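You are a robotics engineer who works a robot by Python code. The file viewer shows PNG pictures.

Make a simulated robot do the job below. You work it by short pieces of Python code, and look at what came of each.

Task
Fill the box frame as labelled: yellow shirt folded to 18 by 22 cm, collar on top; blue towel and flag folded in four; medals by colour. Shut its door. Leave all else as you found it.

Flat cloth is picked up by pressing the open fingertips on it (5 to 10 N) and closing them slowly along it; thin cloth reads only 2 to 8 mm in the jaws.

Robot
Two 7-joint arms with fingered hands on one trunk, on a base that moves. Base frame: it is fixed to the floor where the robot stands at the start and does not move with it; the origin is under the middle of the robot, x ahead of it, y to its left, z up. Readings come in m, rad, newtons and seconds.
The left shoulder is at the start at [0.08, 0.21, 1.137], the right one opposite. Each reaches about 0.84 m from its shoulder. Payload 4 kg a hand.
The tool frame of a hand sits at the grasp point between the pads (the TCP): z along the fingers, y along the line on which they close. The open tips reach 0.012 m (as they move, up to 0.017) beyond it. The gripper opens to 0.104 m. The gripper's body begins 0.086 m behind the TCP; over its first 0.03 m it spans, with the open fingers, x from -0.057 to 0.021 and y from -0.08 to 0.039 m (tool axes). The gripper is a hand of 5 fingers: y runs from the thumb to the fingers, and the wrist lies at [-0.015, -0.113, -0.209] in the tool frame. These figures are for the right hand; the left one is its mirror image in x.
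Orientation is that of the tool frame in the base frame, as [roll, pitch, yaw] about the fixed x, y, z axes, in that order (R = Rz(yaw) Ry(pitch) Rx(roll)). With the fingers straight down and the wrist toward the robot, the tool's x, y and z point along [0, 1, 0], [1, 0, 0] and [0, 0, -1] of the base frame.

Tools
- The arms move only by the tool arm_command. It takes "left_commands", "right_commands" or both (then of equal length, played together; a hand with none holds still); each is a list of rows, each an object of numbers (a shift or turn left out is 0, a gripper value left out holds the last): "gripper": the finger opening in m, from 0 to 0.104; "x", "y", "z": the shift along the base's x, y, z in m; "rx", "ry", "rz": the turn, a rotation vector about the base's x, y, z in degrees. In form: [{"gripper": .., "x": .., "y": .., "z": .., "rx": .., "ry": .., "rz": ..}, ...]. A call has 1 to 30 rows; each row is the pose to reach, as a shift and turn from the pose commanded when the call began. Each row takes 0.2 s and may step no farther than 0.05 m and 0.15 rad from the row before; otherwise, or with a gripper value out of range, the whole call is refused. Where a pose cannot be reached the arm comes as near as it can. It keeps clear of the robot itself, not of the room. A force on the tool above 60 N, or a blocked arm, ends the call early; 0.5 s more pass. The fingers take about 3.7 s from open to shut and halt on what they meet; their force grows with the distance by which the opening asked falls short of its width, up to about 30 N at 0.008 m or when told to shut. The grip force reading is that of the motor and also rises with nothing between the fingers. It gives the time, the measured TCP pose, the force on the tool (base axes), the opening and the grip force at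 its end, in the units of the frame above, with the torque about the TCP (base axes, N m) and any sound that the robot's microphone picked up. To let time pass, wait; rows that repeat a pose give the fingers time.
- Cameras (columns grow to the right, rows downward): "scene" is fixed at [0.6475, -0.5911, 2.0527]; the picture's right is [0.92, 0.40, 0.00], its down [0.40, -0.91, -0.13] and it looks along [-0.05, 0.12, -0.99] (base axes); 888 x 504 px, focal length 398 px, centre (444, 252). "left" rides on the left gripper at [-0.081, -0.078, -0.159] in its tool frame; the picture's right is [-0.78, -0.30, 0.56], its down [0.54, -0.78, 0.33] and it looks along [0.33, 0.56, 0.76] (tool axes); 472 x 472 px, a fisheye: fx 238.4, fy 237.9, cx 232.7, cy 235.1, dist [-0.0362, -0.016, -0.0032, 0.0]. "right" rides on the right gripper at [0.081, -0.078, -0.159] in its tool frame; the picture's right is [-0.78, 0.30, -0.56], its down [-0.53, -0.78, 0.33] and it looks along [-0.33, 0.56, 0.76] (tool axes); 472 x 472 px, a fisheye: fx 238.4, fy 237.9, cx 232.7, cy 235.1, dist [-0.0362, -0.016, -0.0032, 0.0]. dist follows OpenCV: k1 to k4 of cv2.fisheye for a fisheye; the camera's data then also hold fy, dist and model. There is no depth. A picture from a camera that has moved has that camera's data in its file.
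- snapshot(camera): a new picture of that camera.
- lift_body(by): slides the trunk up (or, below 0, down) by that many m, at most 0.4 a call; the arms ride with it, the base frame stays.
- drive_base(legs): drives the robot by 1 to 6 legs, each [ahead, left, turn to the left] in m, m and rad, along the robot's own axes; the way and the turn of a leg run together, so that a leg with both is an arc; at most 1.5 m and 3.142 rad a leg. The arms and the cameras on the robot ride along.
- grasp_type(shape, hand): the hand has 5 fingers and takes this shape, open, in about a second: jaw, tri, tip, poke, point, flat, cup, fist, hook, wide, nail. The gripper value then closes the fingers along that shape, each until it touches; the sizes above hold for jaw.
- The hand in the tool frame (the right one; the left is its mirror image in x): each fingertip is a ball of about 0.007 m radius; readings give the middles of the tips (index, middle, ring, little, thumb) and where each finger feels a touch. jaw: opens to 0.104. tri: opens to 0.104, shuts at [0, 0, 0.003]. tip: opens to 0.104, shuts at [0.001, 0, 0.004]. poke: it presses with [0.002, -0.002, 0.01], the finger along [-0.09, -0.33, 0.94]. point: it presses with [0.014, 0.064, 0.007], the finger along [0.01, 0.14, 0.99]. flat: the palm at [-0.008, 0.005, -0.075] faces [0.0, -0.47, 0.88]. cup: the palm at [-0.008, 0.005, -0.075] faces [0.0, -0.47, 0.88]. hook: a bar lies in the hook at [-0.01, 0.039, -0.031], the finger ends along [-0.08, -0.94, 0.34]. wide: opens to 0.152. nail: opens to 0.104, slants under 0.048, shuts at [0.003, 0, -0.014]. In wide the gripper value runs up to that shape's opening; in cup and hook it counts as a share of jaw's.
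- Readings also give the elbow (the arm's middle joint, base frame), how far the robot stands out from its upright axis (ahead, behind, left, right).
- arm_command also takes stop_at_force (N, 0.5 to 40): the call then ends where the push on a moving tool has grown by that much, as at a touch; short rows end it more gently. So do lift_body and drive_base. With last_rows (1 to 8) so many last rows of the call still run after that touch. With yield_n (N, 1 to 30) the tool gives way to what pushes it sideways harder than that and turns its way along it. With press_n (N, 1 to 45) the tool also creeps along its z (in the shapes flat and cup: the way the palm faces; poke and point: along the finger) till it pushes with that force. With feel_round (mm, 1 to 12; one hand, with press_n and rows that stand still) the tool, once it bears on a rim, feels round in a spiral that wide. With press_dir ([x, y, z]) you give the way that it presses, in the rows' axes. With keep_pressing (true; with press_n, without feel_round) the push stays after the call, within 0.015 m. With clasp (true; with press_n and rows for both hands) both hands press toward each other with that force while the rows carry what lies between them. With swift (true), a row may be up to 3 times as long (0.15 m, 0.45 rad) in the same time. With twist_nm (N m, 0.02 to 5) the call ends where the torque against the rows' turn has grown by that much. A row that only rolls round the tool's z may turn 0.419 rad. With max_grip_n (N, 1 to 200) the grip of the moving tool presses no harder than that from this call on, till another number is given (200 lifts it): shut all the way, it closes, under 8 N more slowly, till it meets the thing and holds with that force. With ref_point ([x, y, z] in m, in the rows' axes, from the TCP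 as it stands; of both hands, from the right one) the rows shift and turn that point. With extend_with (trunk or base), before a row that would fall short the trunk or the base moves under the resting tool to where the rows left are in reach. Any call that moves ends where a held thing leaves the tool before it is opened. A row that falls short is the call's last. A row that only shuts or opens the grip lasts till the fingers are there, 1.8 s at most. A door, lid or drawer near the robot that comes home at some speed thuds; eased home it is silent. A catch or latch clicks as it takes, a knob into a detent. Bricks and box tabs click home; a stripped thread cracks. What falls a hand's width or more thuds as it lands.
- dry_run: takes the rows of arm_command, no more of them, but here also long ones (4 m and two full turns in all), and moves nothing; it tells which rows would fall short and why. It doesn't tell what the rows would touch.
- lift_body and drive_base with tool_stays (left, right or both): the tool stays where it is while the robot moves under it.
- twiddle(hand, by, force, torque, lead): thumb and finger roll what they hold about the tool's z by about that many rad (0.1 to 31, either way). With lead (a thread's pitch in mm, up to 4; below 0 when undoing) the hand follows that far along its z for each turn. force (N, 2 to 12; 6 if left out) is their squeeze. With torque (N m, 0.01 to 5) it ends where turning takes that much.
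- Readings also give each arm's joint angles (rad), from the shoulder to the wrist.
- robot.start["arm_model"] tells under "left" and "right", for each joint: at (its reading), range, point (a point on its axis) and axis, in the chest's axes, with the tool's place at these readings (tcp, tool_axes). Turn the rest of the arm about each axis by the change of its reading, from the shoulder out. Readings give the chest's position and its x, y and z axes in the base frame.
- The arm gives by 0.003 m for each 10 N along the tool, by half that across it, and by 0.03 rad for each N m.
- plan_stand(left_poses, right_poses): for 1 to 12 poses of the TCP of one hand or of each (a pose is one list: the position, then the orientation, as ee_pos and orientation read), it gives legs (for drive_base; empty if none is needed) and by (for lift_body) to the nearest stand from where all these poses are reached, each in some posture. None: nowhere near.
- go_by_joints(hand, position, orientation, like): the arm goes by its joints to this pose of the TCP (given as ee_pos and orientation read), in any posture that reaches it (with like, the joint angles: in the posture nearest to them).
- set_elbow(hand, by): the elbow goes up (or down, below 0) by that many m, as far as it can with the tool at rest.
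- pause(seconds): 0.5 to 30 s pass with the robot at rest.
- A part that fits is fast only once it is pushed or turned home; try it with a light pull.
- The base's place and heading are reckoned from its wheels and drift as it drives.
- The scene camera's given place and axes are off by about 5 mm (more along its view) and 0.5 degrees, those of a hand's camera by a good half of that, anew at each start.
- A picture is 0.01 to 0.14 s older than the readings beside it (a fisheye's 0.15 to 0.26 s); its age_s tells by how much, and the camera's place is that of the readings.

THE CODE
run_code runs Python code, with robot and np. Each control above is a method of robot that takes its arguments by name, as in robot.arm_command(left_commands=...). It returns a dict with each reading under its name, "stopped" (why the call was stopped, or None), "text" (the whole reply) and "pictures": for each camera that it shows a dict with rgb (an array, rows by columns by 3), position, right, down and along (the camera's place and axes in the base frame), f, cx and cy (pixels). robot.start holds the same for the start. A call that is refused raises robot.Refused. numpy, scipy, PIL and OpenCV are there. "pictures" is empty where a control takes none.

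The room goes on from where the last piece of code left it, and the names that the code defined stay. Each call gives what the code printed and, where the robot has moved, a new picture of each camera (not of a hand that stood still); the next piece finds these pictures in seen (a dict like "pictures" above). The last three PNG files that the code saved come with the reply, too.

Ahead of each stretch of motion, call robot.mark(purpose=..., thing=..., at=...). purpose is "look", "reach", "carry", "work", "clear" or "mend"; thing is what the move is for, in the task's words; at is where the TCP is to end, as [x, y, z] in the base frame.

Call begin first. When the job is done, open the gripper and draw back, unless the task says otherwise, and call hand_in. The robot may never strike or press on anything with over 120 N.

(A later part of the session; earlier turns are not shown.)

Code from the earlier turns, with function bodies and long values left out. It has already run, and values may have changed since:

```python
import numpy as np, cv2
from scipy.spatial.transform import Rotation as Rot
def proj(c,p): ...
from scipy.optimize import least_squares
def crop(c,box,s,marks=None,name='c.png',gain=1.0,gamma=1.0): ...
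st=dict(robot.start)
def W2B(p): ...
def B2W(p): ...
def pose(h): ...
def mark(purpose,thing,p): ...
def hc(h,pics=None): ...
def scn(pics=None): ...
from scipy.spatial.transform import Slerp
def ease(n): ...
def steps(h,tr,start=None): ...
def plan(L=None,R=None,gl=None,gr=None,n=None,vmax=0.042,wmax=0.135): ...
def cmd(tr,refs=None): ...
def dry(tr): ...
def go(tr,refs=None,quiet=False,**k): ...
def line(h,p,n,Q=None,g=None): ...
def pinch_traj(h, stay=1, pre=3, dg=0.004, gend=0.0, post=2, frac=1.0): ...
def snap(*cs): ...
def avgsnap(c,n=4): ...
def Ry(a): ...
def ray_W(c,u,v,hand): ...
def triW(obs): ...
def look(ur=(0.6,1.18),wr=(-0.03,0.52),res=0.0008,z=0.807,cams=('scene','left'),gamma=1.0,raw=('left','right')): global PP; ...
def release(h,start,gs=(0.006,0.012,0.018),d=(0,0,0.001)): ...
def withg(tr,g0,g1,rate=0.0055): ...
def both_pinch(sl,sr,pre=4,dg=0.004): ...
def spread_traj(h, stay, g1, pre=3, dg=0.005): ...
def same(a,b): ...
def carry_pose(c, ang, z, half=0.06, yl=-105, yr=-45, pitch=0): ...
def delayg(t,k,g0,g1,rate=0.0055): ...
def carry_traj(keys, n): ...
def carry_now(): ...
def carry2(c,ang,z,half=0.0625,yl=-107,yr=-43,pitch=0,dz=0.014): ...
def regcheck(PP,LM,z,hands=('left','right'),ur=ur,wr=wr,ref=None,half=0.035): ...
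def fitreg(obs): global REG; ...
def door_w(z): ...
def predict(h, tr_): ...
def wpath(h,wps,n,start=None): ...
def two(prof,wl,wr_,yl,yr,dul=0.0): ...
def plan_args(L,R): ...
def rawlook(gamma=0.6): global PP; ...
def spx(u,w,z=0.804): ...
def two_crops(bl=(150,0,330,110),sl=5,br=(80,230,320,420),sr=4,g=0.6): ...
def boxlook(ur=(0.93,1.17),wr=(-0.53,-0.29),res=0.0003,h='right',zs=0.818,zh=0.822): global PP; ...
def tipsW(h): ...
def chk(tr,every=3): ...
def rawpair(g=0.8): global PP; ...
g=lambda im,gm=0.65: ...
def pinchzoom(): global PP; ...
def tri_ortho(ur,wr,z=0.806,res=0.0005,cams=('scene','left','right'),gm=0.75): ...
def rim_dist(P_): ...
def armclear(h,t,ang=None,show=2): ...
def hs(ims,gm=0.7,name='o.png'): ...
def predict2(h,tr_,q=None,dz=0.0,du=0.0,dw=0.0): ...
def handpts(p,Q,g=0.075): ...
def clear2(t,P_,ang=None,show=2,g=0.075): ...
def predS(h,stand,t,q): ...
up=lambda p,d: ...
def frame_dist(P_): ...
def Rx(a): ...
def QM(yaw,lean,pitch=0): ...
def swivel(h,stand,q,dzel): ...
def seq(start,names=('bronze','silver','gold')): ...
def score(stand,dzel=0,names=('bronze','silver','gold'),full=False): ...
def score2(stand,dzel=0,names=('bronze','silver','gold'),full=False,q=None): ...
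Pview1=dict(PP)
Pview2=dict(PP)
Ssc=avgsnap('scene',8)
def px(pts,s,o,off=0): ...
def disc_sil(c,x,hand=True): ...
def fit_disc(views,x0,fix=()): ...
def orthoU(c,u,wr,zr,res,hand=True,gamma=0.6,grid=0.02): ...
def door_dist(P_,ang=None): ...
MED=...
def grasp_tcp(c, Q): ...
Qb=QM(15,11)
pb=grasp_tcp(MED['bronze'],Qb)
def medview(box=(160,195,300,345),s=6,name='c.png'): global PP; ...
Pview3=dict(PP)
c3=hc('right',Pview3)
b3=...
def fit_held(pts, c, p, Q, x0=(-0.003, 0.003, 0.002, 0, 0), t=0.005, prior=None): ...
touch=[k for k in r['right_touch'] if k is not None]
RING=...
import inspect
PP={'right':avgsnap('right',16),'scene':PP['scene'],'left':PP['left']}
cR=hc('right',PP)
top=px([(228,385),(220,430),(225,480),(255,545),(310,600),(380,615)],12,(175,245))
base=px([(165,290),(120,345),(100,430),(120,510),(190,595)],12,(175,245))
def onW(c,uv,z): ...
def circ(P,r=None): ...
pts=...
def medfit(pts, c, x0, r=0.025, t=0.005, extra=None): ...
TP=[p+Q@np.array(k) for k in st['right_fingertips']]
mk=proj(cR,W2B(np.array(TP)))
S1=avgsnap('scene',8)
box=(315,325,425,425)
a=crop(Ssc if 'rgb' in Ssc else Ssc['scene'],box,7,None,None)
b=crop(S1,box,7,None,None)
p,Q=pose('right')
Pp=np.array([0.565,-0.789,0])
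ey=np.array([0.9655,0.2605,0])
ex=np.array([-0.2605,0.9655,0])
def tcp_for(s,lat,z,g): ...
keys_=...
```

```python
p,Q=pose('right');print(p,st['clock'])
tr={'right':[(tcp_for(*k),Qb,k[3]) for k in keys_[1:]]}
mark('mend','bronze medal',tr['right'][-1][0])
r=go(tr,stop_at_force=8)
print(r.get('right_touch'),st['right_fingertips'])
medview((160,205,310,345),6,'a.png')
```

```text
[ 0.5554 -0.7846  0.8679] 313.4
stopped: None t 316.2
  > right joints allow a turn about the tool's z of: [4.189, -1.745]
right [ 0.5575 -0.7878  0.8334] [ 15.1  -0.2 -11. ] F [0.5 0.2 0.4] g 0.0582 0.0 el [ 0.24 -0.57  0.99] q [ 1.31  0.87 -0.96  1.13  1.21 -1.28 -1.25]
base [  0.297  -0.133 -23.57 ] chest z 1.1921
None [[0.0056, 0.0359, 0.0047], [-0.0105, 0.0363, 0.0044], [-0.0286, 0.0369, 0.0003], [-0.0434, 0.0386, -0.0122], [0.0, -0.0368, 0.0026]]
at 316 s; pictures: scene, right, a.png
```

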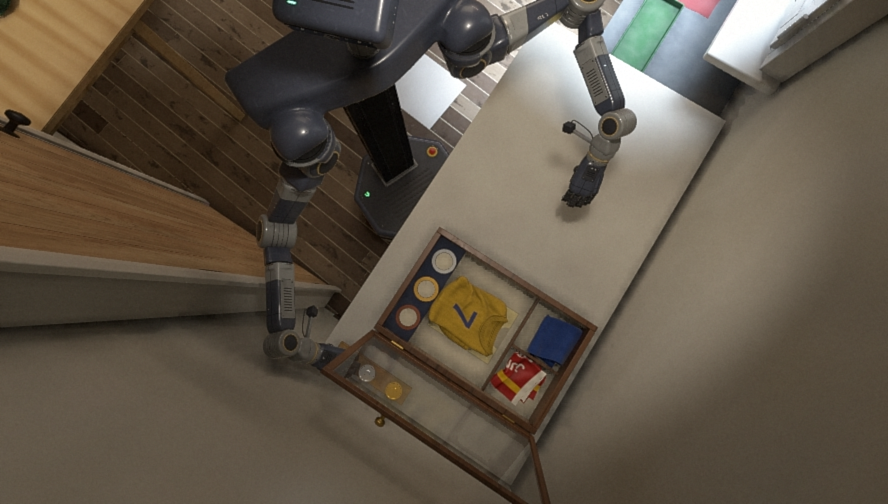

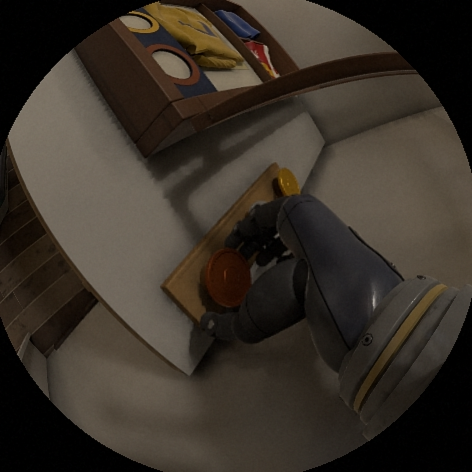

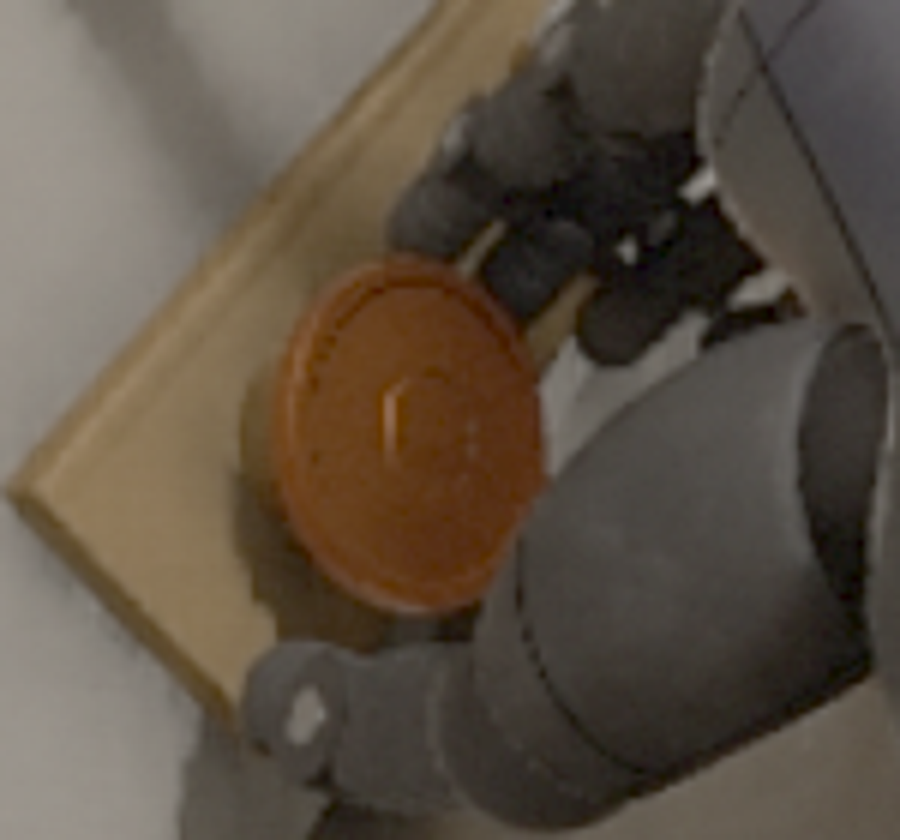

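```python
PP={'right':avgsnap('right',12)};Pview5=PP
crop(PP['right'],(195,238,265,318),12,None,'a.png',gamma=0.5,gain=1.2)
```

```text
at 316 s; pictures: a.png
```

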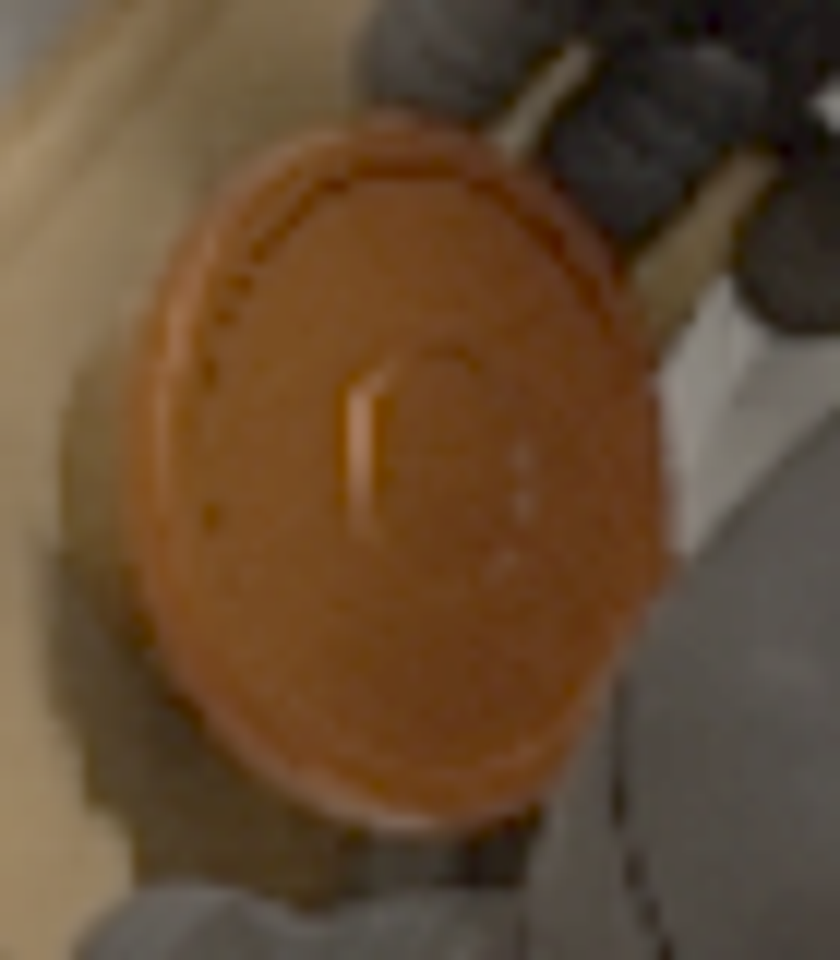

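```python
cR=hc('right',PP);p,Q=pose('right')
pts5=px([(400,116),(490,140),(570,205),(630,280),(662,380),(676,490),(675,545),(520,815),(420,838),(330,820),(250,770),(185,690),(140,590),(124,480),(135,360),(175,250),(240,170),(320,125)],12,(195,238))
TP=[p+Q@np.array(k) for k in st['right_fingertips']];print(np.round(TP,4))
for r_,t_ in ((0.025,0.005),(0.025,0.004),(0.0245,0.005),(0.0245,0.004),(0.024,0.005),(0.024,0.004)):
    C,n,e=medfit(pts5,cR,(0.565,-0.789,0.833,0,0),r_,t_)
    print(r_,t_,np.round(C,4),np.round(n,3),round(e,2),'tips',[(round((k-C)@n,4),round(np.linalg.norm(np.cross(k-C,n)),4)) for k in (TP[0],TP[1],TP[4])])
# the post's base in this view
b5=px([(90,350),(65,420),(60,490),(75,570)],12,(195,238))
for z in (0.81,0.813): print(z,circ([onW(cR,q,z) for q in b5],0.015))
```

```text
[[ 0.5909 -0.774   0.8276]
 [ 0.5954 -0.7891  0.831 ]
 [ 0.6004 -0.8053  0.8384]
 [ 0.6053 -0.8166  0.8535]
 [ 0.5221 -0.7978  0.831 ]]
0.025 0.005 [ 0.5624 -0.7893  0.8332] [ 0.017 -0.051  0.999] 0.73 tips [(np.float64(-0.0058), np.float64(0.0323)), (np.float64(-0.0016), np.float64(0.033)), (np.float64(-0.0025), np.float64(0.0413))]
0.025 0.004 [ 0.5621 -0.789   0.8337] [ 0.002 -0.039  0.999] 0.6 tips [(np.float64(-0.0066), np.float64(0.0324)), (np.float64(-0.0027), np.float64(0.0333)), (np.float64(-0.0024), np.float64(0.041))]
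0.0245 0.005 [ 0.5603 -0.7876  0.836 ] [ 0.019 -0.052  0.998] 0.74 tips [(np.float64(-0.0085), np.float64(0.0334)), (np.float64(-0.0043), np.float64(0.0352)), (np.float64(-0.0052), np.float64(0.0396))]
0.0245 0.004 [ 0.56   -0.7873  0.8365] [ 0.003 -0.04   0.999] 0.61 tips [(np.float64(-0.0093), np.float64(0.0335)), (np.float64(-0.0053), np.float64(0.0355)), (np.float64(-0.0052), np.float64(0.0394))]
0.024 0.005 [ 0.5582 -0.7858  0.8388] [ 0.021 -0.053  0.998] 0.76 tips [(np.float64(-0.0111), np.float64(0.0348)), (np.float64(-0.0069), np.float64(0.0375)), (np.float64(-0.0079), np.float64(0.0381))]
0.024 0.004 [ 0.5579 -0.7855  0.8393] [ 0.004 -0.041  0.999] 0.62 tips [(np.float64(-0.012), np.float64(0.0349)), (np.float64(-0.008), np.float64(0.0378)), (np.float64(-0.008), np.float64(0.0379))]
0.81 (array([ 0.564 , -0.7888,  0.018 ]), 0.0002)
0.813 (array([ 0.5622, -0.7875,  0.018 ]), 0.0002)
at 316 s; pictures: none, as the robot has not moved
```

```python
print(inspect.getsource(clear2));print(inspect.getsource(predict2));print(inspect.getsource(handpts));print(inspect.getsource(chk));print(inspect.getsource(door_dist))
print([np.round(j['range'],2) if isinstance(j,dict) and 'range' in j else None for j in (robot.start['arm_model']['right']['joints'] if 'joints' in robot.start['arm_model']['right'] else [])])
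Cb=np.array([0.5622,-0.789,0.8337])
for yaw,lean in ((15,11),(15,7),(10,7),(10,4),(5,4),(5,0),(0,0),(-5,0),(-10,-2)):
    Qx=QM(yaw,lean);t=plan(R=[(Cb+[0,0,0.004],Qx)],n=4)
    pr=predict2('right',t['right'])
    print(yaw,lean,np.round(clear2(t['right'],pr,g=0.058),3)[-1] if np.ndim(clear2(t['right'],pr,g=0.058))>1 else clear2(t['right'],pr,g=0.058))
```

```text
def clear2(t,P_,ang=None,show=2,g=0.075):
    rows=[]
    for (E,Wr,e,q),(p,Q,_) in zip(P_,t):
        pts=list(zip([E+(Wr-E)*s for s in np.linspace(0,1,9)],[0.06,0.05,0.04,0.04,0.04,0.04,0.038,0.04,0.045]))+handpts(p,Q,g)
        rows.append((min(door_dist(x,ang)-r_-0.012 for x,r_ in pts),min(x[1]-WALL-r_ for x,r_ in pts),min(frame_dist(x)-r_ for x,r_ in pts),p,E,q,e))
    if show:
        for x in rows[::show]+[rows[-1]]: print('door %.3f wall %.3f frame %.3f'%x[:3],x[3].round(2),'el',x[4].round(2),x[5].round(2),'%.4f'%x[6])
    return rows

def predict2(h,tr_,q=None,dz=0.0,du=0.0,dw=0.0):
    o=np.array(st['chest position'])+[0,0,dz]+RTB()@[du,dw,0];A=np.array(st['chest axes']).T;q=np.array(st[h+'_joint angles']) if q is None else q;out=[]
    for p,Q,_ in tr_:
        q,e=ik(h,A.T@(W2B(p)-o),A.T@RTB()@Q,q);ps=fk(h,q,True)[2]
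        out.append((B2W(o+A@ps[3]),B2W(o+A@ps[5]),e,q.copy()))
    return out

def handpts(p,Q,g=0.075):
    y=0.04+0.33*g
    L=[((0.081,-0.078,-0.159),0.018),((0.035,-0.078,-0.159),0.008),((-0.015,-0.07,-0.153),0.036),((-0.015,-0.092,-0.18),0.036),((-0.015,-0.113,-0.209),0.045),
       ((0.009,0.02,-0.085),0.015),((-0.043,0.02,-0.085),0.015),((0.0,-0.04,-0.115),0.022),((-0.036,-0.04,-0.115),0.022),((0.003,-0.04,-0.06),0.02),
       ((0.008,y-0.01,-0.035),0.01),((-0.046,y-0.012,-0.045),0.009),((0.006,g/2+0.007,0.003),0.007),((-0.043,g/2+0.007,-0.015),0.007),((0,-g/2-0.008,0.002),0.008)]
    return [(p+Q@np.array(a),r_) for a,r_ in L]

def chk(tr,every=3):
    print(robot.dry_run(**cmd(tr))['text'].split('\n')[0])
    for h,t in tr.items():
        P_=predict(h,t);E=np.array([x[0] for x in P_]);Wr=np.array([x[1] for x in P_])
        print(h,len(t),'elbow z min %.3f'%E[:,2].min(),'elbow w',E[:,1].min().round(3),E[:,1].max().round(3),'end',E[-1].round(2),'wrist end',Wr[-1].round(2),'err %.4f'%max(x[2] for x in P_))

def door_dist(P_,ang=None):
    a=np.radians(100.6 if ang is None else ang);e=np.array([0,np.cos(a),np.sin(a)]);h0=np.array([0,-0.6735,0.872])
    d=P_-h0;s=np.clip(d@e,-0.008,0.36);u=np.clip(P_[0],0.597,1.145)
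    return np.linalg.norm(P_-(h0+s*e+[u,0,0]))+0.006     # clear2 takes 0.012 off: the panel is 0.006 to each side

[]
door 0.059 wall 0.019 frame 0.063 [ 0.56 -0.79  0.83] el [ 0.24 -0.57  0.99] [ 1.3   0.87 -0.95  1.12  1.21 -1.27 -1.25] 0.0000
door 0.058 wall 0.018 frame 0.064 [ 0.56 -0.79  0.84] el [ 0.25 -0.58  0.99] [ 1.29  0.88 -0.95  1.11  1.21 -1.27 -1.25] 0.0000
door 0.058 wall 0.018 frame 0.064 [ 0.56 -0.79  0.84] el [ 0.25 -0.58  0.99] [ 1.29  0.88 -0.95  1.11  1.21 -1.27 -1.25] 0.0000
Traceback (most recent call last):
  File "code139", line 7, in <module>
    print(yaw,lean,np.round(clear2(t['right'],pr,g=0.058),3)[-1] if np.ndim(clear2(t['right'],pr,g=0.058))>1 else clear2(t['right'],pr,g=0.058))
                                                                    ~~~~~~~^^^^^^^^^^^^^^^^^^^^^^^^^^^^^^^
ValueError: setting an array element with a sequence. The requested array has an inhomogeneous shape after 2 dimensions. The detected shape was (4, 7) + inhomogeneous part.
at 316 s; pictures: none, as the robot has not moved
```

```python
am=robot.start['arm_model']['right']
print(am if len(str(am))<1500 else str(am)[:1500])
for yaw,lean in ((15,11),(15,7),(10,7),(10,4),(5,4),(5,0),(0,0),(-5,0),(-10,-2)):
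    Qx=QM(yaw,lean);t=plan(R=[(Cb+[0,0,0.004],Qx)],n=4)
    x=clear2(t['right'],predict2('right',t['right']),g=0.058,show=0)[-1]
    print(yaw,lean,'door %.3f wall %.3f frame %.3f'%x[:3],x[4].round(2),x[5].round(2),'%.4f'%x[6],robot.dry_run(**cmd(t))['text'].split('\n')[0][:80])
```

```text
{'at': [1.41668, 1.78914, -0.49585, 1.33413, 1.55195, -2.01324, 0.03299], 'range': [[-1.8675, 1.8675], [-1.15192, 2.16421], [-2.56563, 2.56563], [0.03491, 2.56563], [-2.86234, 2.86234], [-2.00713, 2.00713], [-3.00197, 3.00197]], 'point': [[0.0772, -0.2082, 0.0706], [0.0774, -0.2083, 0.0006], [0.0908, -0.295, 0.0203], [0.1134, -0.5028, 0.049], [0.1569, -0.48, 0.1338], [0.2511, -0.4741, 0.3147], [0.2934, -0.4741, 0.2589]], 'axis': [[0.0023, -0.0015, -1.0], [-0.9881, -0.1535, -0.002], [0.1493, -0.9643, 0.2185], [-0.886, -0.0324, 0.4626], [0.4618, 0.0293, 0.8865], [0.0255, -0.9995, 0.0197], [0.6036, -0.0003, -0.7973]], 'slides': [False, False, False, False, False, False, False], 'tcp': [0.365, -0.4591, 0.1057], 'tool_axes': [[0.0009, 1.0, 0.0002], [1.0, -0.0009, 0.0022], [0.0022, 0.0002, -1.0]]}
15 11 door 0.058 wall 0.018 frame 0.064 [ 0.25 -0.58  0.99] [ 1.29  0.88 -0.95  1.11  1.21 -1.27 -1.25] 0.0000 every row is in reach
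15 7 door 0.063 wall 0.004 frame 0.061 [ 0.25 -0.58  1.  ] [ 1.25  0.92 -0.93  1.03  1.26 -1.32 -1.24] 0.0001 every row is in reach
10 7 door 0.063 wall 0.014 frame 0.063 [ 0.25 -0.58  1.  ] [ 1.27  0.9  -0.94  1.09  1.21 -1.28 -1.14] 0.0000 every row is in reach
10 4 door 0.067 wall 0.003 frame 0.061 [ 0.26 -0.59  1.  ] [ 1.25  0.92 -0.93  1.03  1.24 -1.31 -1.14] 0.0001 every row is in reach
5 4 door 0.069 wall 0.013 frame 0.064 [ 0.25 -0.58  1.  ] [ 1.27  0.9  -0.93  1.08  1.19 -1.28 -1.04] 0.0001 every row is in reach
5 0 door 0.074 wall -0.002 frame 0.061 [ 0.26 -0.59  1.  ] [ 1.23  0.93 -0.91  1.    1.24 -1.32 -1.04] 0.0001 every row is in reach
0 0 door 0.075 wall 0.008 frame 0.063 [ 0.25 -0.58  1.  ] [ 1.26  0.9  -0.92  1.06  1.19 -1.28 -0.94] 0.0001 every row is in reach
-5 0 door 0.077 wall 0.008 frame 0.066 [ 0.25 -0.57  0.99] [ 1.28  0.88 -0.92  1.11  1.14 -1.25 -0.84] 0.0000 every row is in reach
-10 -2 door 0.075 wall 0.004 frame 0.067 [ 0.25 -0.57  0.99] [ 1.28  0.87 -0.92  1.12  1.11 -1.24 -0.74] 0.0002 every row is in reach
at 316 s; pictures: scene
```

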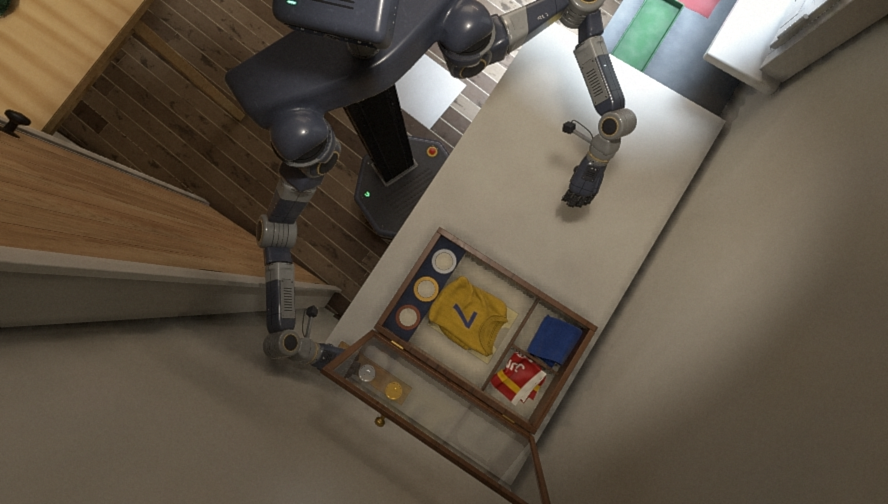

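```python
TI=np.array([[0.0057,0.0312,0.0043],[-0.0105,0.0312,0.0044],[0,-0.0318,0.0029]])
for pit in (-1.5,0,1.5): print(pit,np.round((TI@QM(0,1.5,pit).T)[:,2],4))
pit=min((-1.5,1.5),key=lambda a:np.ptp((TI@QM(0,1.5,a).T)[:,2]))
Qb2=QM(0,1.5,pit);MT=np.array([-0.0012,0.0002,0.0036])
def gtcp(C,Q): return np.array(C)-Q@MT
p,Q=pose('right');m0=Q.T@(Cb-p);print(m0)
sl=Slerp([0,1],Rot.from_matrix([Q,Qb2]))
rows=[]
for a,b in zip((0.1,0.35,0.65,0.9,1.0,1.0),(0.5,0.85,1,1,1,1)):
    Qk=sl(a).as_matrix();m=m0+(MT-m0)*b
    rows.append((Cb-[0,0,0.0003]-Qk@m,Qk,0.058))
for pk,Qk,g in rows:
    T_=np.array([pk+Qk@np.array(k) for k in st['right_fingertips']]);print(np.round(pk,4),np.round(np.hypot(*(T_-Cb)[:,:2].T),4),np.round(T_[:,2],4))
_=clear2(rows,predict2('right',rows),g=0.058)
mark('mend','bronze medal',rows[-1][0])
r=go({'right':rows[:-1]},stop_at_force=8)
PP={'right':avgsnap('right',12)}
crop(PP['right'],(180,228,270,328),10,proj(hc('right',PP),W2B(Cb+np.c_[0.025*np.cos(np.arange(0,6.28,0.3)),0.025*np.sin(np.arange(0,6.28,0.3)),np.full(21,0.002)])),'a.png',gamma=0.5,gain=1.2)
p,Q=pose('right');print(np.round([p+Q@np.array(k) for k in st['right_fingertips']],4))
```

```text
-1.5 [-0.0053 -0.0049 -0.0021]
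0 [-0.0044 -0.0041 -0.0029]
1.5 [-0.0036 -0.0033 -0.0037]
[-0.0024  0.0042  0.0002]
[ 0.5595 -0.7875  0.8349] [0.0344 0.0352 0.0434 0.0529 0.0391] [0.8294 0.8325 0.8397 0.8546 0.8323]
[ 0.5611 -0.7874  0.8363] [0.0358 0.0367 0.0448 0.0546 0.0376] [0.8313 0.8337 0.8402 0.8546 0.8332]
[ 0.5618 -0.7875  0.8369] [0.0363 0.0373 0.0455 0.0557 0.037 ] [0.8325 0.8341 0.8398 0.8535 0.8335]
[ 0.5619 -0.7877  0.8369] [0.0364 0.0373 0.0456 0.0562 0.037 ] [0.8329 0.8339 0.8388 0.852  0.8334]
[ 0.5619 -0.7877  0.837 ] [0.0364 0.0373 0.0456 0.0564 0.037 ] [0.8331 0.8338 0.8384 0.8513 0.8334]
[ 0.5619 -0.7877  0.837 ] [0.0364 0.0373 0.0456 0.0564 0.037 ] [0.8331 0.8338 0.8384 0.8513 0.8334]
door 0.059 wall 0.019 frame 0.064 [ 0.56 -0.79  0.83] el [ 0.24 -0.57  0.99] [ 1.3   0.88 -0.95  1.12  1.21 -1.27 -1.22] 0.0001
door 0.067 wall 0.016 frame 0.064 [ 0.56 -0.79  0.84] el [ 0.25 -0.57  0.99] [ 1.28  0.88 -0.93  1.1   1.19 -1.26 -1.06] 0.0000
door 0.073 wall 0.014 frame 0.064 [ 0.56 -0.79  0.84] el [ 0.25 -0.57  0.99] [ 1.28  0.87 -0.92  1.1   1.18 -1.26 -0.96] 0.0000
door 0.073 wall 0.014 frame 0.064 [ 0.56 -0.79  0.84] el [ 0.25 -0.57  0.99] [ 1.28  0.87 -0.92  1.1   1.18 -1.26 -0.96] 0.0000
stopped: None t 317.7
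  > right joints allow a turn about the tool's z of: [3.316, -1.047]
right [ 0.5621 -0.7873  0.837 ] [-0.2  1.7 -1.5] F [ 0.3 -0.9 -1.6] g 0.0582 0.0 el [ 0.25 -0.57  0.99] q [ 1.29  0.86 -0.91  1.12  1.17 -1.27 -0.95]
base [  0.297  -0.133 -23.57 ] chest z 1.1921
[[ 0.5981 -0.7819  0.8332]
 [ 0.5984 -0.798   0.834 ]
 [ 0.5988 -0.816   0.8385]
 [ 0.6001 -0.8305  0.8515]
 [ 0.5253 -0.7872  0.8333]]
at 318 s; pictures: scene, right, a.png
```

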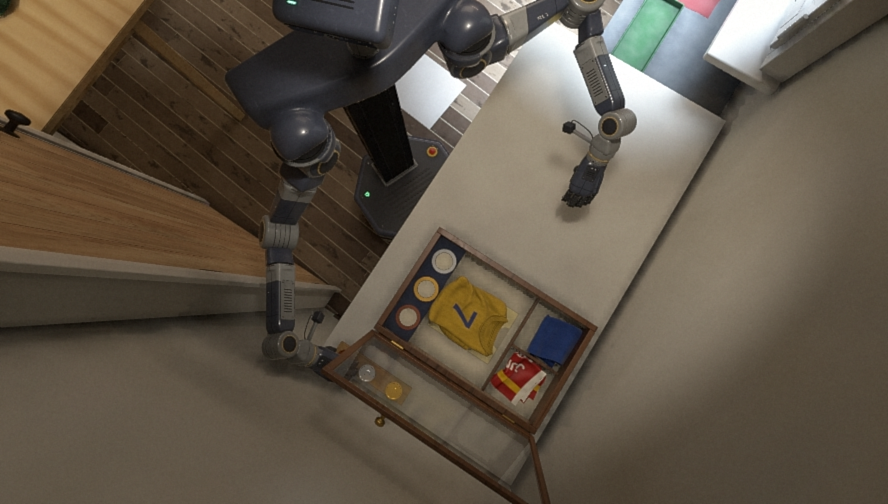

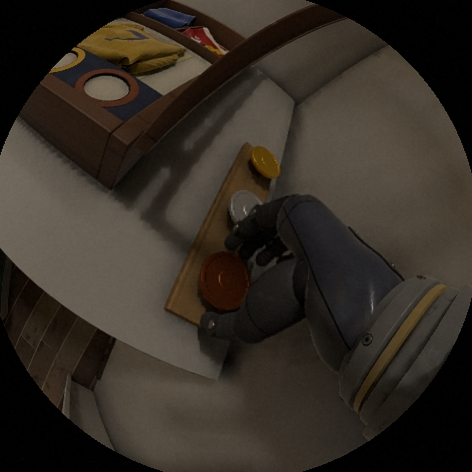

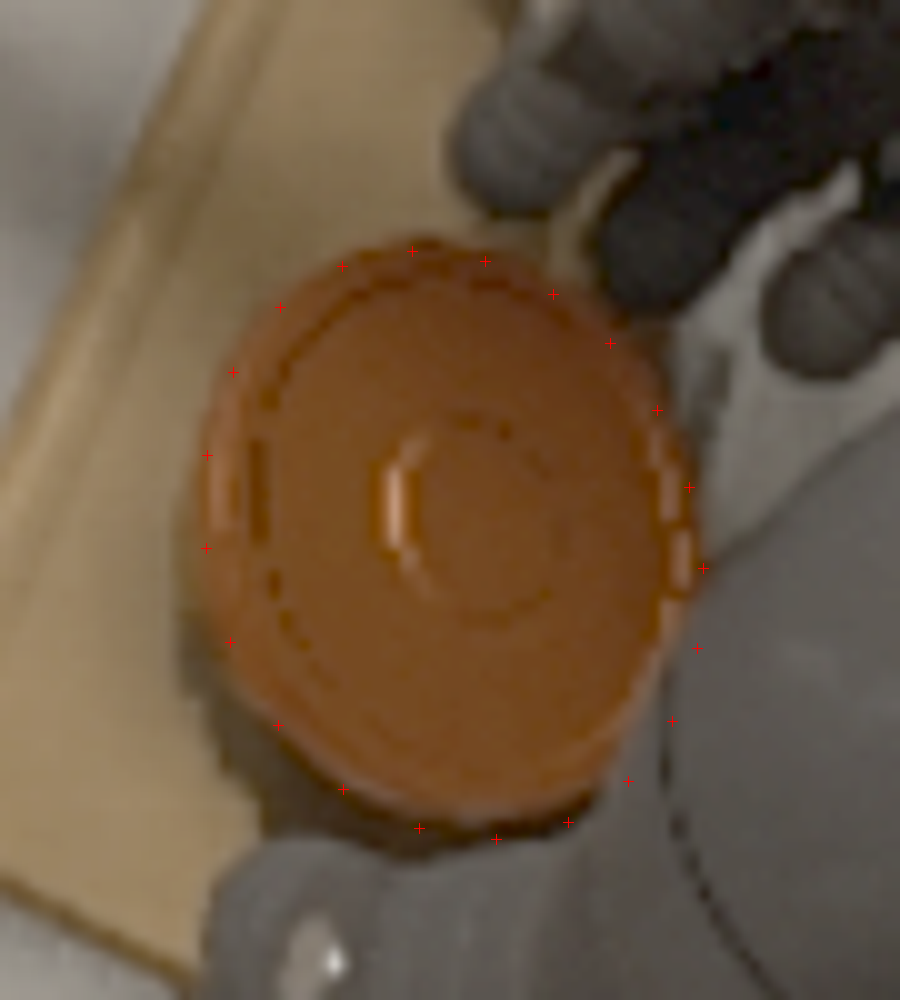

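```python
Pview6=PP;c6=hc('right',PP)
pts6=px([(425,235),(500,248),(570,290),(635,345),(675,410),(700,490),(702,560),(600,775),(555,805),(480,820),(400,808),(330,772),(265,715),(218,635),(194,540),(198,440),(225,360),(285,292),(350,250)],10,(180,228))
for r_,t_ in ((0.025,0.005),(0.025,0.004),(0.0245,0.004),(0.024,0.004)):
    C,n,e=medfit(pts6,c6,(0.565,-0.789,0.833,0,0),r_,t_);print(r_,t_,np.round(C,4),np.round(n,3),round(e,2))
    C,n,e=medfit(pts6,c6,(0.565,-0.789,0.833,0,0),r_,t_,extra=lambda C,R_:R_[:2,2]/0.003);print('   flat',np.round(C,4),round(e,2))
    C,n,e=medfit(pts5,hc('right',Pview5),(0.565,-0.789,0.833,0,0),r_,t_,extra=lambda C,R_:R_[:2,2]/0.003);print('   flat5',np.round(C,4),round(e,2))
    C,n,e=medfit(b3,c3,(0.565,-0.789,0.833,0,0),r_,t_,extra=lambda C,R_:R_[:2,2]/0.003);print('   flat3',np.round(C,4),round(e,2))
print(fit_disc([(c6,pts6,True),(hc('right',Pview5),pts5,True)],(0.563,-0.789,0.833,0.025,0.005)))
```

```text
0.025 0.005 [ 0.5658 -0.7907  0.8304] [-0.017 -0.018  1.   ] 0.88
   flat [ 0.5658 -0.7906  0.8305] 0.9
   flat5 [ 0.5638 -0.7903  0.8314] 1.42
   flat3 [ 0.5615 -0.7928  0.8301] 1.32
0.025 0.004 [ 0.5656 -0.7904  0.8309] [-0.032 -0.007  0.999] 0.79
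   flat [ 0.5652 -0.79    0.8318] 0.93
   flat5 [ 0.5628 -0.7895  0.8327] 1.04
   flat3 [ 0.5606 -0.792   0.8313] 0.95
0.0245 0.004 [ 0.5639 -0.7887  0.8341] [-0.031 -0.007  0.999] 0.8
   flat [ 0.5636 -0.7883  0.8349] 0.92
   flat5 [ 0.5607 -0.7878  0.8355] 1.07
   flat3 [ 0.5587 -0.7903  0.8341] 0.97
0.024 0.004 [ 0.5622 -0.787   0.8373] [-0.03  -0.009  1.   ] 0.8
   flat [ 0.5619 -0.7866  0.838 ] 0.92
   flat5 [ 0.5586 -0.7862  0.8383] 1.1
   flat3 [ 0.5567 -0.7886  0.8368] 1.0
(array([ 0.5691, -0.7943,  0.8262,  0.0264,  0.0037]), np.float64(0.37503859404291234), array([0.3857, 0.3517, 0.6285, 0.1398, 0.3424]))
at 318 s; pictures: none, as the robot has not moved
```

```python
Cb=np.array([0.5643,-0.7893,0.8326])
pg=gtcp(Cb,Qb2);print(pg,pose('right')[0])
mark('mend','bronze medal',pg)
r=go({'right':[(pg,Qb2,0.0555),(pg,Qb2,0.052),(pg,Qb2,0.047),(pg,Qb2,0.042),(pg,Qb2,0.042),(pg,Qb2,0.042)]},max_grip_n=6)
def touches(r):
    p,Q=pose('right');T_=np.array(st['right_fingertips']);print('tips W',np.round(p+T_@Q.T,4).tolist());print('tips tool',T_.tolist());print('touch',r.get('right_touch'))
touches(r)
medview((180,228,270,328),9,'a.png')
```

```text
[ 0.564  -0.788   0.8362] [ 0.5621 -0.7873  0.837 ]
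stopped: None t 319.6
  > right joints allow a turn about the tool's z of: [3.316, -1.047]
right [ 0.564  -0.7887  0.8363] [-0.1  1.6 -1.5] F [ 0.5 -0.  -1.3] g 0.0439 6.4 el [ 0.25 -0.57  0.99] q [ 1.28  0.87 -0.91  1.11  1.17 -1.26 -0.95]
base [  0.297  -0.133 -23.57 ] chest z 1.1921
tips W [[0.5947, -0.7833, 0.8337], [0.5954, -0.8002, 0.8334], [0.5894, -0.8166, 0.838], [0.5904, -0.8309, 0.8506], [0.5353, -0.789, 0.8322]]
tips tool [[0.0055, 0.0306, 0.0033], [-0.0114, 0.0313, 0.0041], [-0.0279, 0.0255, -0.0003], [-0.0425, 0.0268, -0.0125], [-0.0003, -0.0288, 0.0033]]
touch [[0.0051, 0.0255, 0.0036], [-0.0086, 0.0255, 0.004], None, None, [0.0001, -0.0234, 0.0027]]
at 320 s; pictures: scene, right, a.png
```

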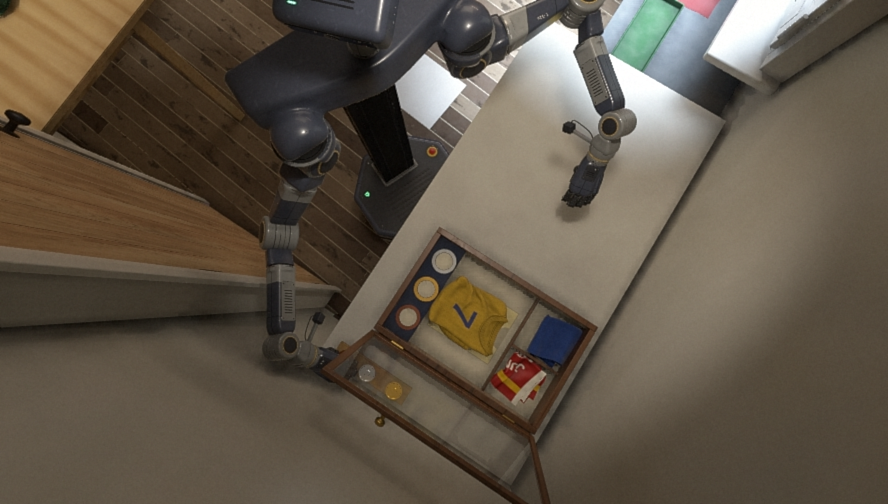

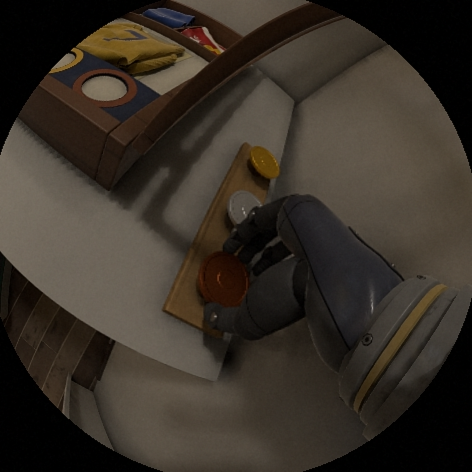

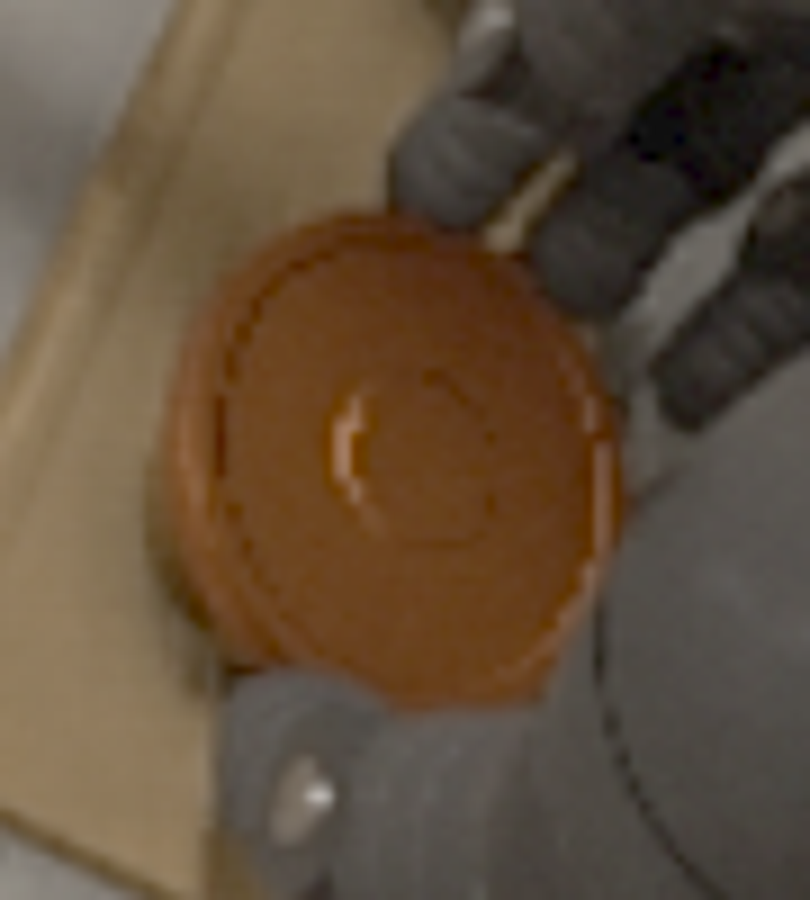

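```python
mark('carry','bronze medal',pg+[0,0,0.015])
r=go({'right':[(pg+[0,0,z],Qb2,None) for z in (0.002,0.006,0.011,0.015)]})
touches(r)
medview((180,228,270,328),9,'a.png')
```

```text
stopped: None t 320.7
  > right joints allow a turn about the tool's z of: [3.316, -1.047]
right [ 0.5641 -0.7883  0.8513] [-0.1  1.6 -1.6] F [ 1.2 -1.9 -2.2] g 0.0437 5.9 el [ 0.25 -0.58  1.  ] q [ 1.29  0.89 -0.93  1.13  1.19 -1.28 -0.92]
base [  0.297  -0.133 -23.57 ] chest z 1.1925
tips W [[0.5948, -0.7829, 0.8487], [0.5955, -0.7998, 0.8484], [0.5896, -0.8162, 0.8531], [0.5905, -0.8304, 0.8657], [0.5354, -0.7886, 0.8472]]
tips tool [[0.0055, 0.0306, 0.0033], [-0.0114, 0.0313, 0.0041], [-0.0279, 0.0255, -0.0003], [-0.0425, 0.0268, -0.0125], [-0.0003, -0.0288, 0.0033]]
touch [[0.0046, 0.0256, 0.0043], [-0.009, 0.0254, 0.0039], None, None, [0.0001, -0.0235, 0.0028]]
at 321 s; pictures: scene, right, a.png
```

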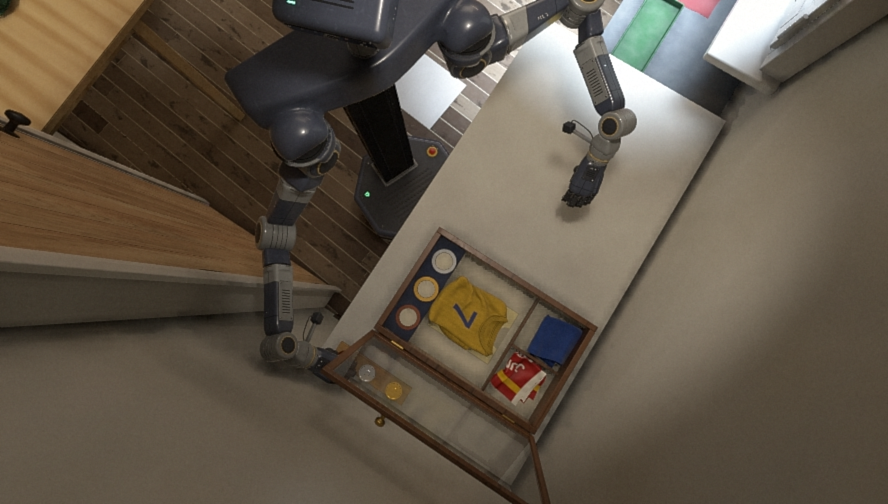

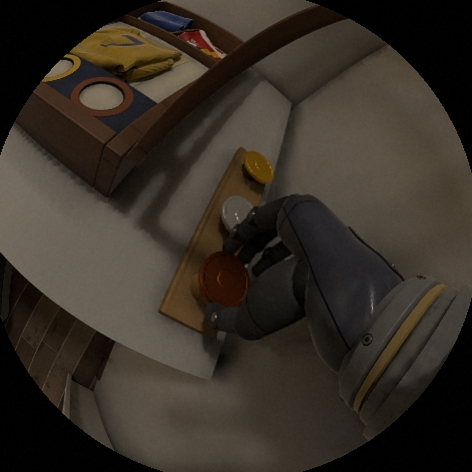

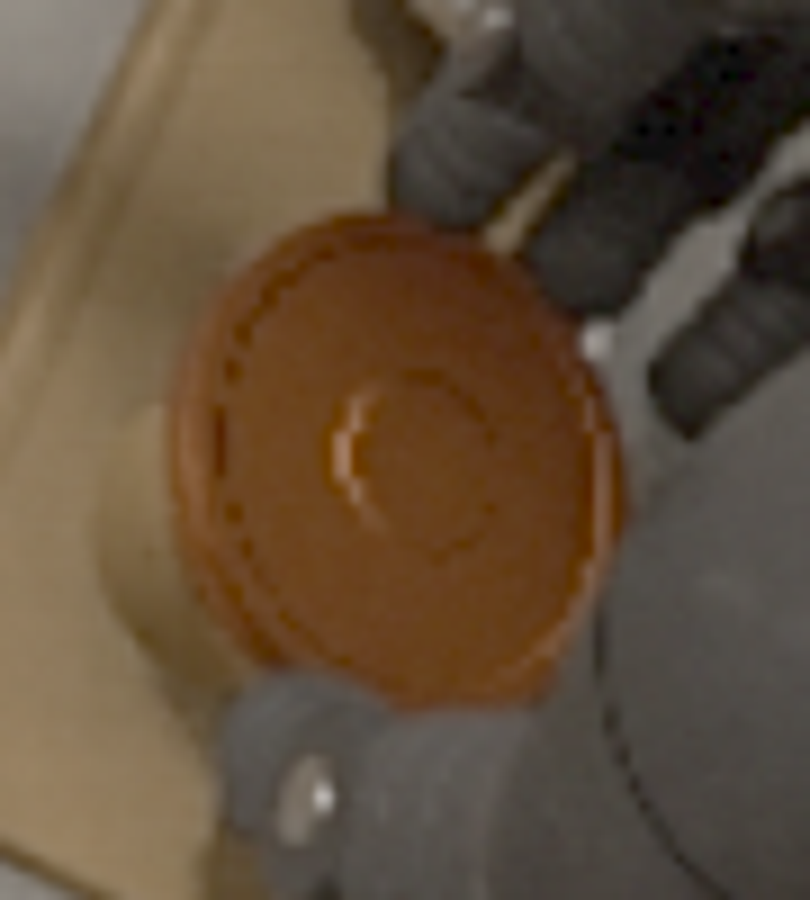

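```python
print(RING)
QP=lambda yaw: QM(yaw,1.5,1.5)
MH=np.array([-0.0015,0.001,0.0043])
def carry_plan(name,yaw,zc=0.868,first=None):
    C=np.r_[RING[name][:2],zc];Qe=QP(yaw);pe=C-Qe@MH
    wps=(first or [])+[((0.535,-0.745,0.878),QP(2)),((0.517,-0.675,0.893),QP(6)),((0.555,-0.61,0.9),QP(12))]
    if name=='bronze': wps+=[((0.625,-0.586,0.897),QP(yaw-2)),(pe+[-0.004,0,0.014],Qe),(pe,Qe)]
    else: wps+=[(pe+[-0.04,-0.025,0.027],QP(yaw-2)),(pe+[-0.004,-0.002,0.014],Qe),(pe,Qe)]
    return plan(R=wps,vmax=0.026)
tr=carry_plan('bronze',22)
chk(tr);rows=clear2(tr['right'],predict2('right',tr['right']),g=0.048,show=1)
```

```text
{'bronze': array([ 0.662, -0.586,  0.843]), 'silver': array([ 0.6625, -0.387 ,  0.843 ]), 'gold': array([ 0.662, -0.486,  0.843])}
every row is in reach
right 19 elbow z min 0.951 elbow w -0.576 -0.513 end [ 0.28 -0.56  0.97] wrist end [ 0.55 -0.64  1.08] err 0.0002
door 0.064 wall 0.019 frame 0.061 [ 0.56 -0.78  0.86] el [ 0.24 -0.58  0.99] [ 1.31  0.89 -0.93  1.16  1.19 -1.29 -0.91] 0.0001
door 0.058 wall 0.027 frame 0.061 [ 0.55 -0.77  0.86] el [ 0.24 -0.57  0.99] [ 1.34  0.88 -0.94  1.21  1.19 -1.32 -0.9 ] 0.0002
door 0.050 wall 0.036 frame 0.059 [ 0.55 -0.76  0.87] el [ 0.23 -0.57  0.99] [ 1.37  0.86 -0.94  1.28  1.18 -1.35 -0.88] 0.0000
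door 0.043 wall 0.047 frame 0.060 [ 0.54 -0.75  0.88] el [ 0.22 -0.56  0.98] [ 1.41  0.84 -0.95  1.35  1.18 -1.39 -0.86] 0.0000
door 0.032 wall 0.061 frame 0.063 [ 0.53 -0.74  0.88] el [ 0.22 -0.55  0.98] [ 1.45  0.82 -0.96  1.42  1.17 -1.42 -0.84] 0.0000
door 0.020 wall 0.077 frame 0.068 [ 0.53 -0.72  0.89] el [ 0.21 -0.54  0.97] [ 1.49  0.78 -0.98  1.51  1.16 -1.45 -0.83] 0.0000
door 0.017 wall 0.095 frame 0.076 [ 0.52 -0.7   0.89] el [ 0.2  -0.53  0.97] [ 1.53  0.75 -1.    1.59  1.16 -1.49 -0.81] 0.0000
door 0.026 wall 0.114 frame 0.086 [ 0.52 -0.68  0.89] el [ 0.2  -0.52  0.96] [ 1.57  0.71 -1.02  1.67  1.14 -1.52 -0.79] 0.0000
door 0.013 wall 0.132 frame 0.099 [ 0.52 -0.65  0.9 ] el [ 0.2  -0.52  0.95] [ 1.58  0.69 -1.04  1.74  1.13 -1.54 -0.76] 0.0000
door 0.007 wall 0.150 frame 0.115 [ 0.53 -0.63  0.9 ] el [ 0.21 -0.51  0.95] [ 1.55  0.67 -1.06  1.79  1.12 -1.55 -0.72] 0.0000
door 0.019 wall 0.164 frame 0.128 [ 0.55 -0.62  0.9 ] el [ 0.21 -0.52  0.95] [ 1.51  0.66 -1.08  1.82  1.1  -1.54 -0.69] 0.0000
door 0.030 wall 0.171 frame 0.134 [ 0.56 -0.6   0.9 ] el [ 0.22 -0.52  0.95] [ 1.46  0.67 -1.09  1.81  1.1  -1.52 -0.67] 0.0000
door 0.040 wall 0.175 frame 0.137 [ 0.58 -0.6   0.9 ] el [ 0.23 -0.53  0.96] [ 1.38  0.7  -1.09  1.78  1.11 -1.5  -0.66] 0.0000
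door 0.041 wall 0.177 frame 0.130 [ 0.6  -0.59  0.9 ] el [ 0.25 -0.54  0.96] [ 1.31  0.73 -1.09  1.74  1.11 -1.47 -0.65] 0.0000
door 0.039 wall 0.177 frame 0.121 [ 0.62 -0.59  0.9 ] el [ 0.26 -0.55  0.97] [ 1.24  0.76 -1.08  1.68  1.13 -1.44 -0.65] 0.0000
door 0.039 wall 0.176 frame 0.115 [ 0.64 -0.59  0.89] el [ 0.27 -0.56  0.97] [ 1.17  0.78 -1.07  1.63  1.13 -1.41 -0.66] 0.0000
door 0.038 wall 0.174 frame 0.112 [ 0.65 -0.58  0.89] el [ 0.28 -0.56  0.98] [ 1.13  0.8  -1.07  1.58  1.14 -1.39 -0.67] 0.0000
door 0.036 wall 0.174 frame 0.113 [ 0.66 -0.58  0.88] el [ 0.28 -0.56  0.98] [ 1.11  0.79 -1.07  1.56  1.13 -1.37 -0.69] 0.0002
door 0.033 wall 0.174 frame 0.117 [ 0.66 -0.58  0.87] el [ 0.28 -0.56  0.97] [ 1.11  0.78 -1.08  1.54  1.12 -1.35 -0.7 ] 0.0002
door 0.033 wall 0.174 frame 0.117 [ 0.66 -0.58  0.87] el [ 0.28 -0.56  0.97] [ 1.11  0.78 -1.08  1.54  1.12 -1.35 -0.7 ] 0.0002
at 321 s; pictures: scene
```

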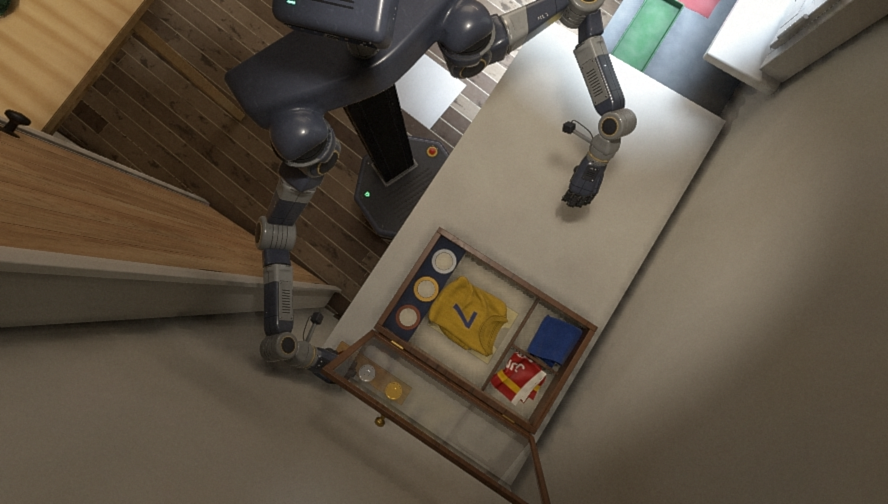

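```python
def carry_plan(name,yaw,zc=0.868,first=None,vmax=0.026):
    C=np.r_[RING[name][:2],zc];Qe=QP(yaw);pe=C-Qe@MH
    wps=(first or [])+[((0.533,-0.745,0.878),QP(2)),((0.514,-0.675,0.893),QP(4)),((0.528,-0.615,0.899),QP(8))]
    if name=='bronze': wps+=[((0.575,-0.588,0.9),QP(14)),((0.63,-0.584,0.896),QP(yaw-2)),(pe+[-0.004,0,0.013],Qe),(pe,Qe)]
    else: wps+=[(pe+[-0.04,-0.03,0.027],QP(yaw-2)),(pe+[-0.004,-0.003,0.013],Qe),(pe,Qe)]
    return plan(R=wps,vmax=vmax)
tr=carry_plan('bronze',22)
rows=clear2(tr['right'],predict2('right',tr['right']),g=0.048,show=0)
cl_=np.min([x[:3] for x in rows],0);print(len(rows),cl_)
if cl_[0]>0.013:
    mark('carry','bronze medal',tr['right'][-1][0])
    r=go(tr);touches(r)
    medview((160,215,290,345),7,'a.png')
```

```text
19 [0.0176 0.0193 0.0582]
stopped: None t 325.0
  > right joints allow a turn about the tool's z of: [2.094, -2.443]
right [ 0.6606 -0.5841  0.872 ] [22.3  1.1 -1.4] F [ 0.1 -1.4 -1.5] g 0.0434 5.0 el [ 0.28 -0.56  0.97] q [ 1.11  0.78 -1.08  1.55  1.12 -1.36 -0.7 ]
base [  0.297  -0.133 -23.57 ] chest z 1.1923
tips W [[0.6869, -0.5674, 0.8692], [0.6926, -0.5824, 0.869], [0.6927, -0.6015, 0.873], [0.7012, -0.6131, 0.886], [0.6342, -0.5954, 0.8681]]
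tips tool [[0.0055, 0.0306, 0.0033], [-0.0105, 0.0302, 0.0038], [-0.0283, 0.0231, 0.0001], [-0.0425, 0.0268, -0.0125], [-0.0003, -0.0288, 0.0033]]
touch [[0.0052, 0.0258, 0.0041], [-0.0094, 0.0248, 0.0043], None, None, [-0.0006, -0.0232, 0.0027]]
at 325 s; pictures: scene, right, a.png
```

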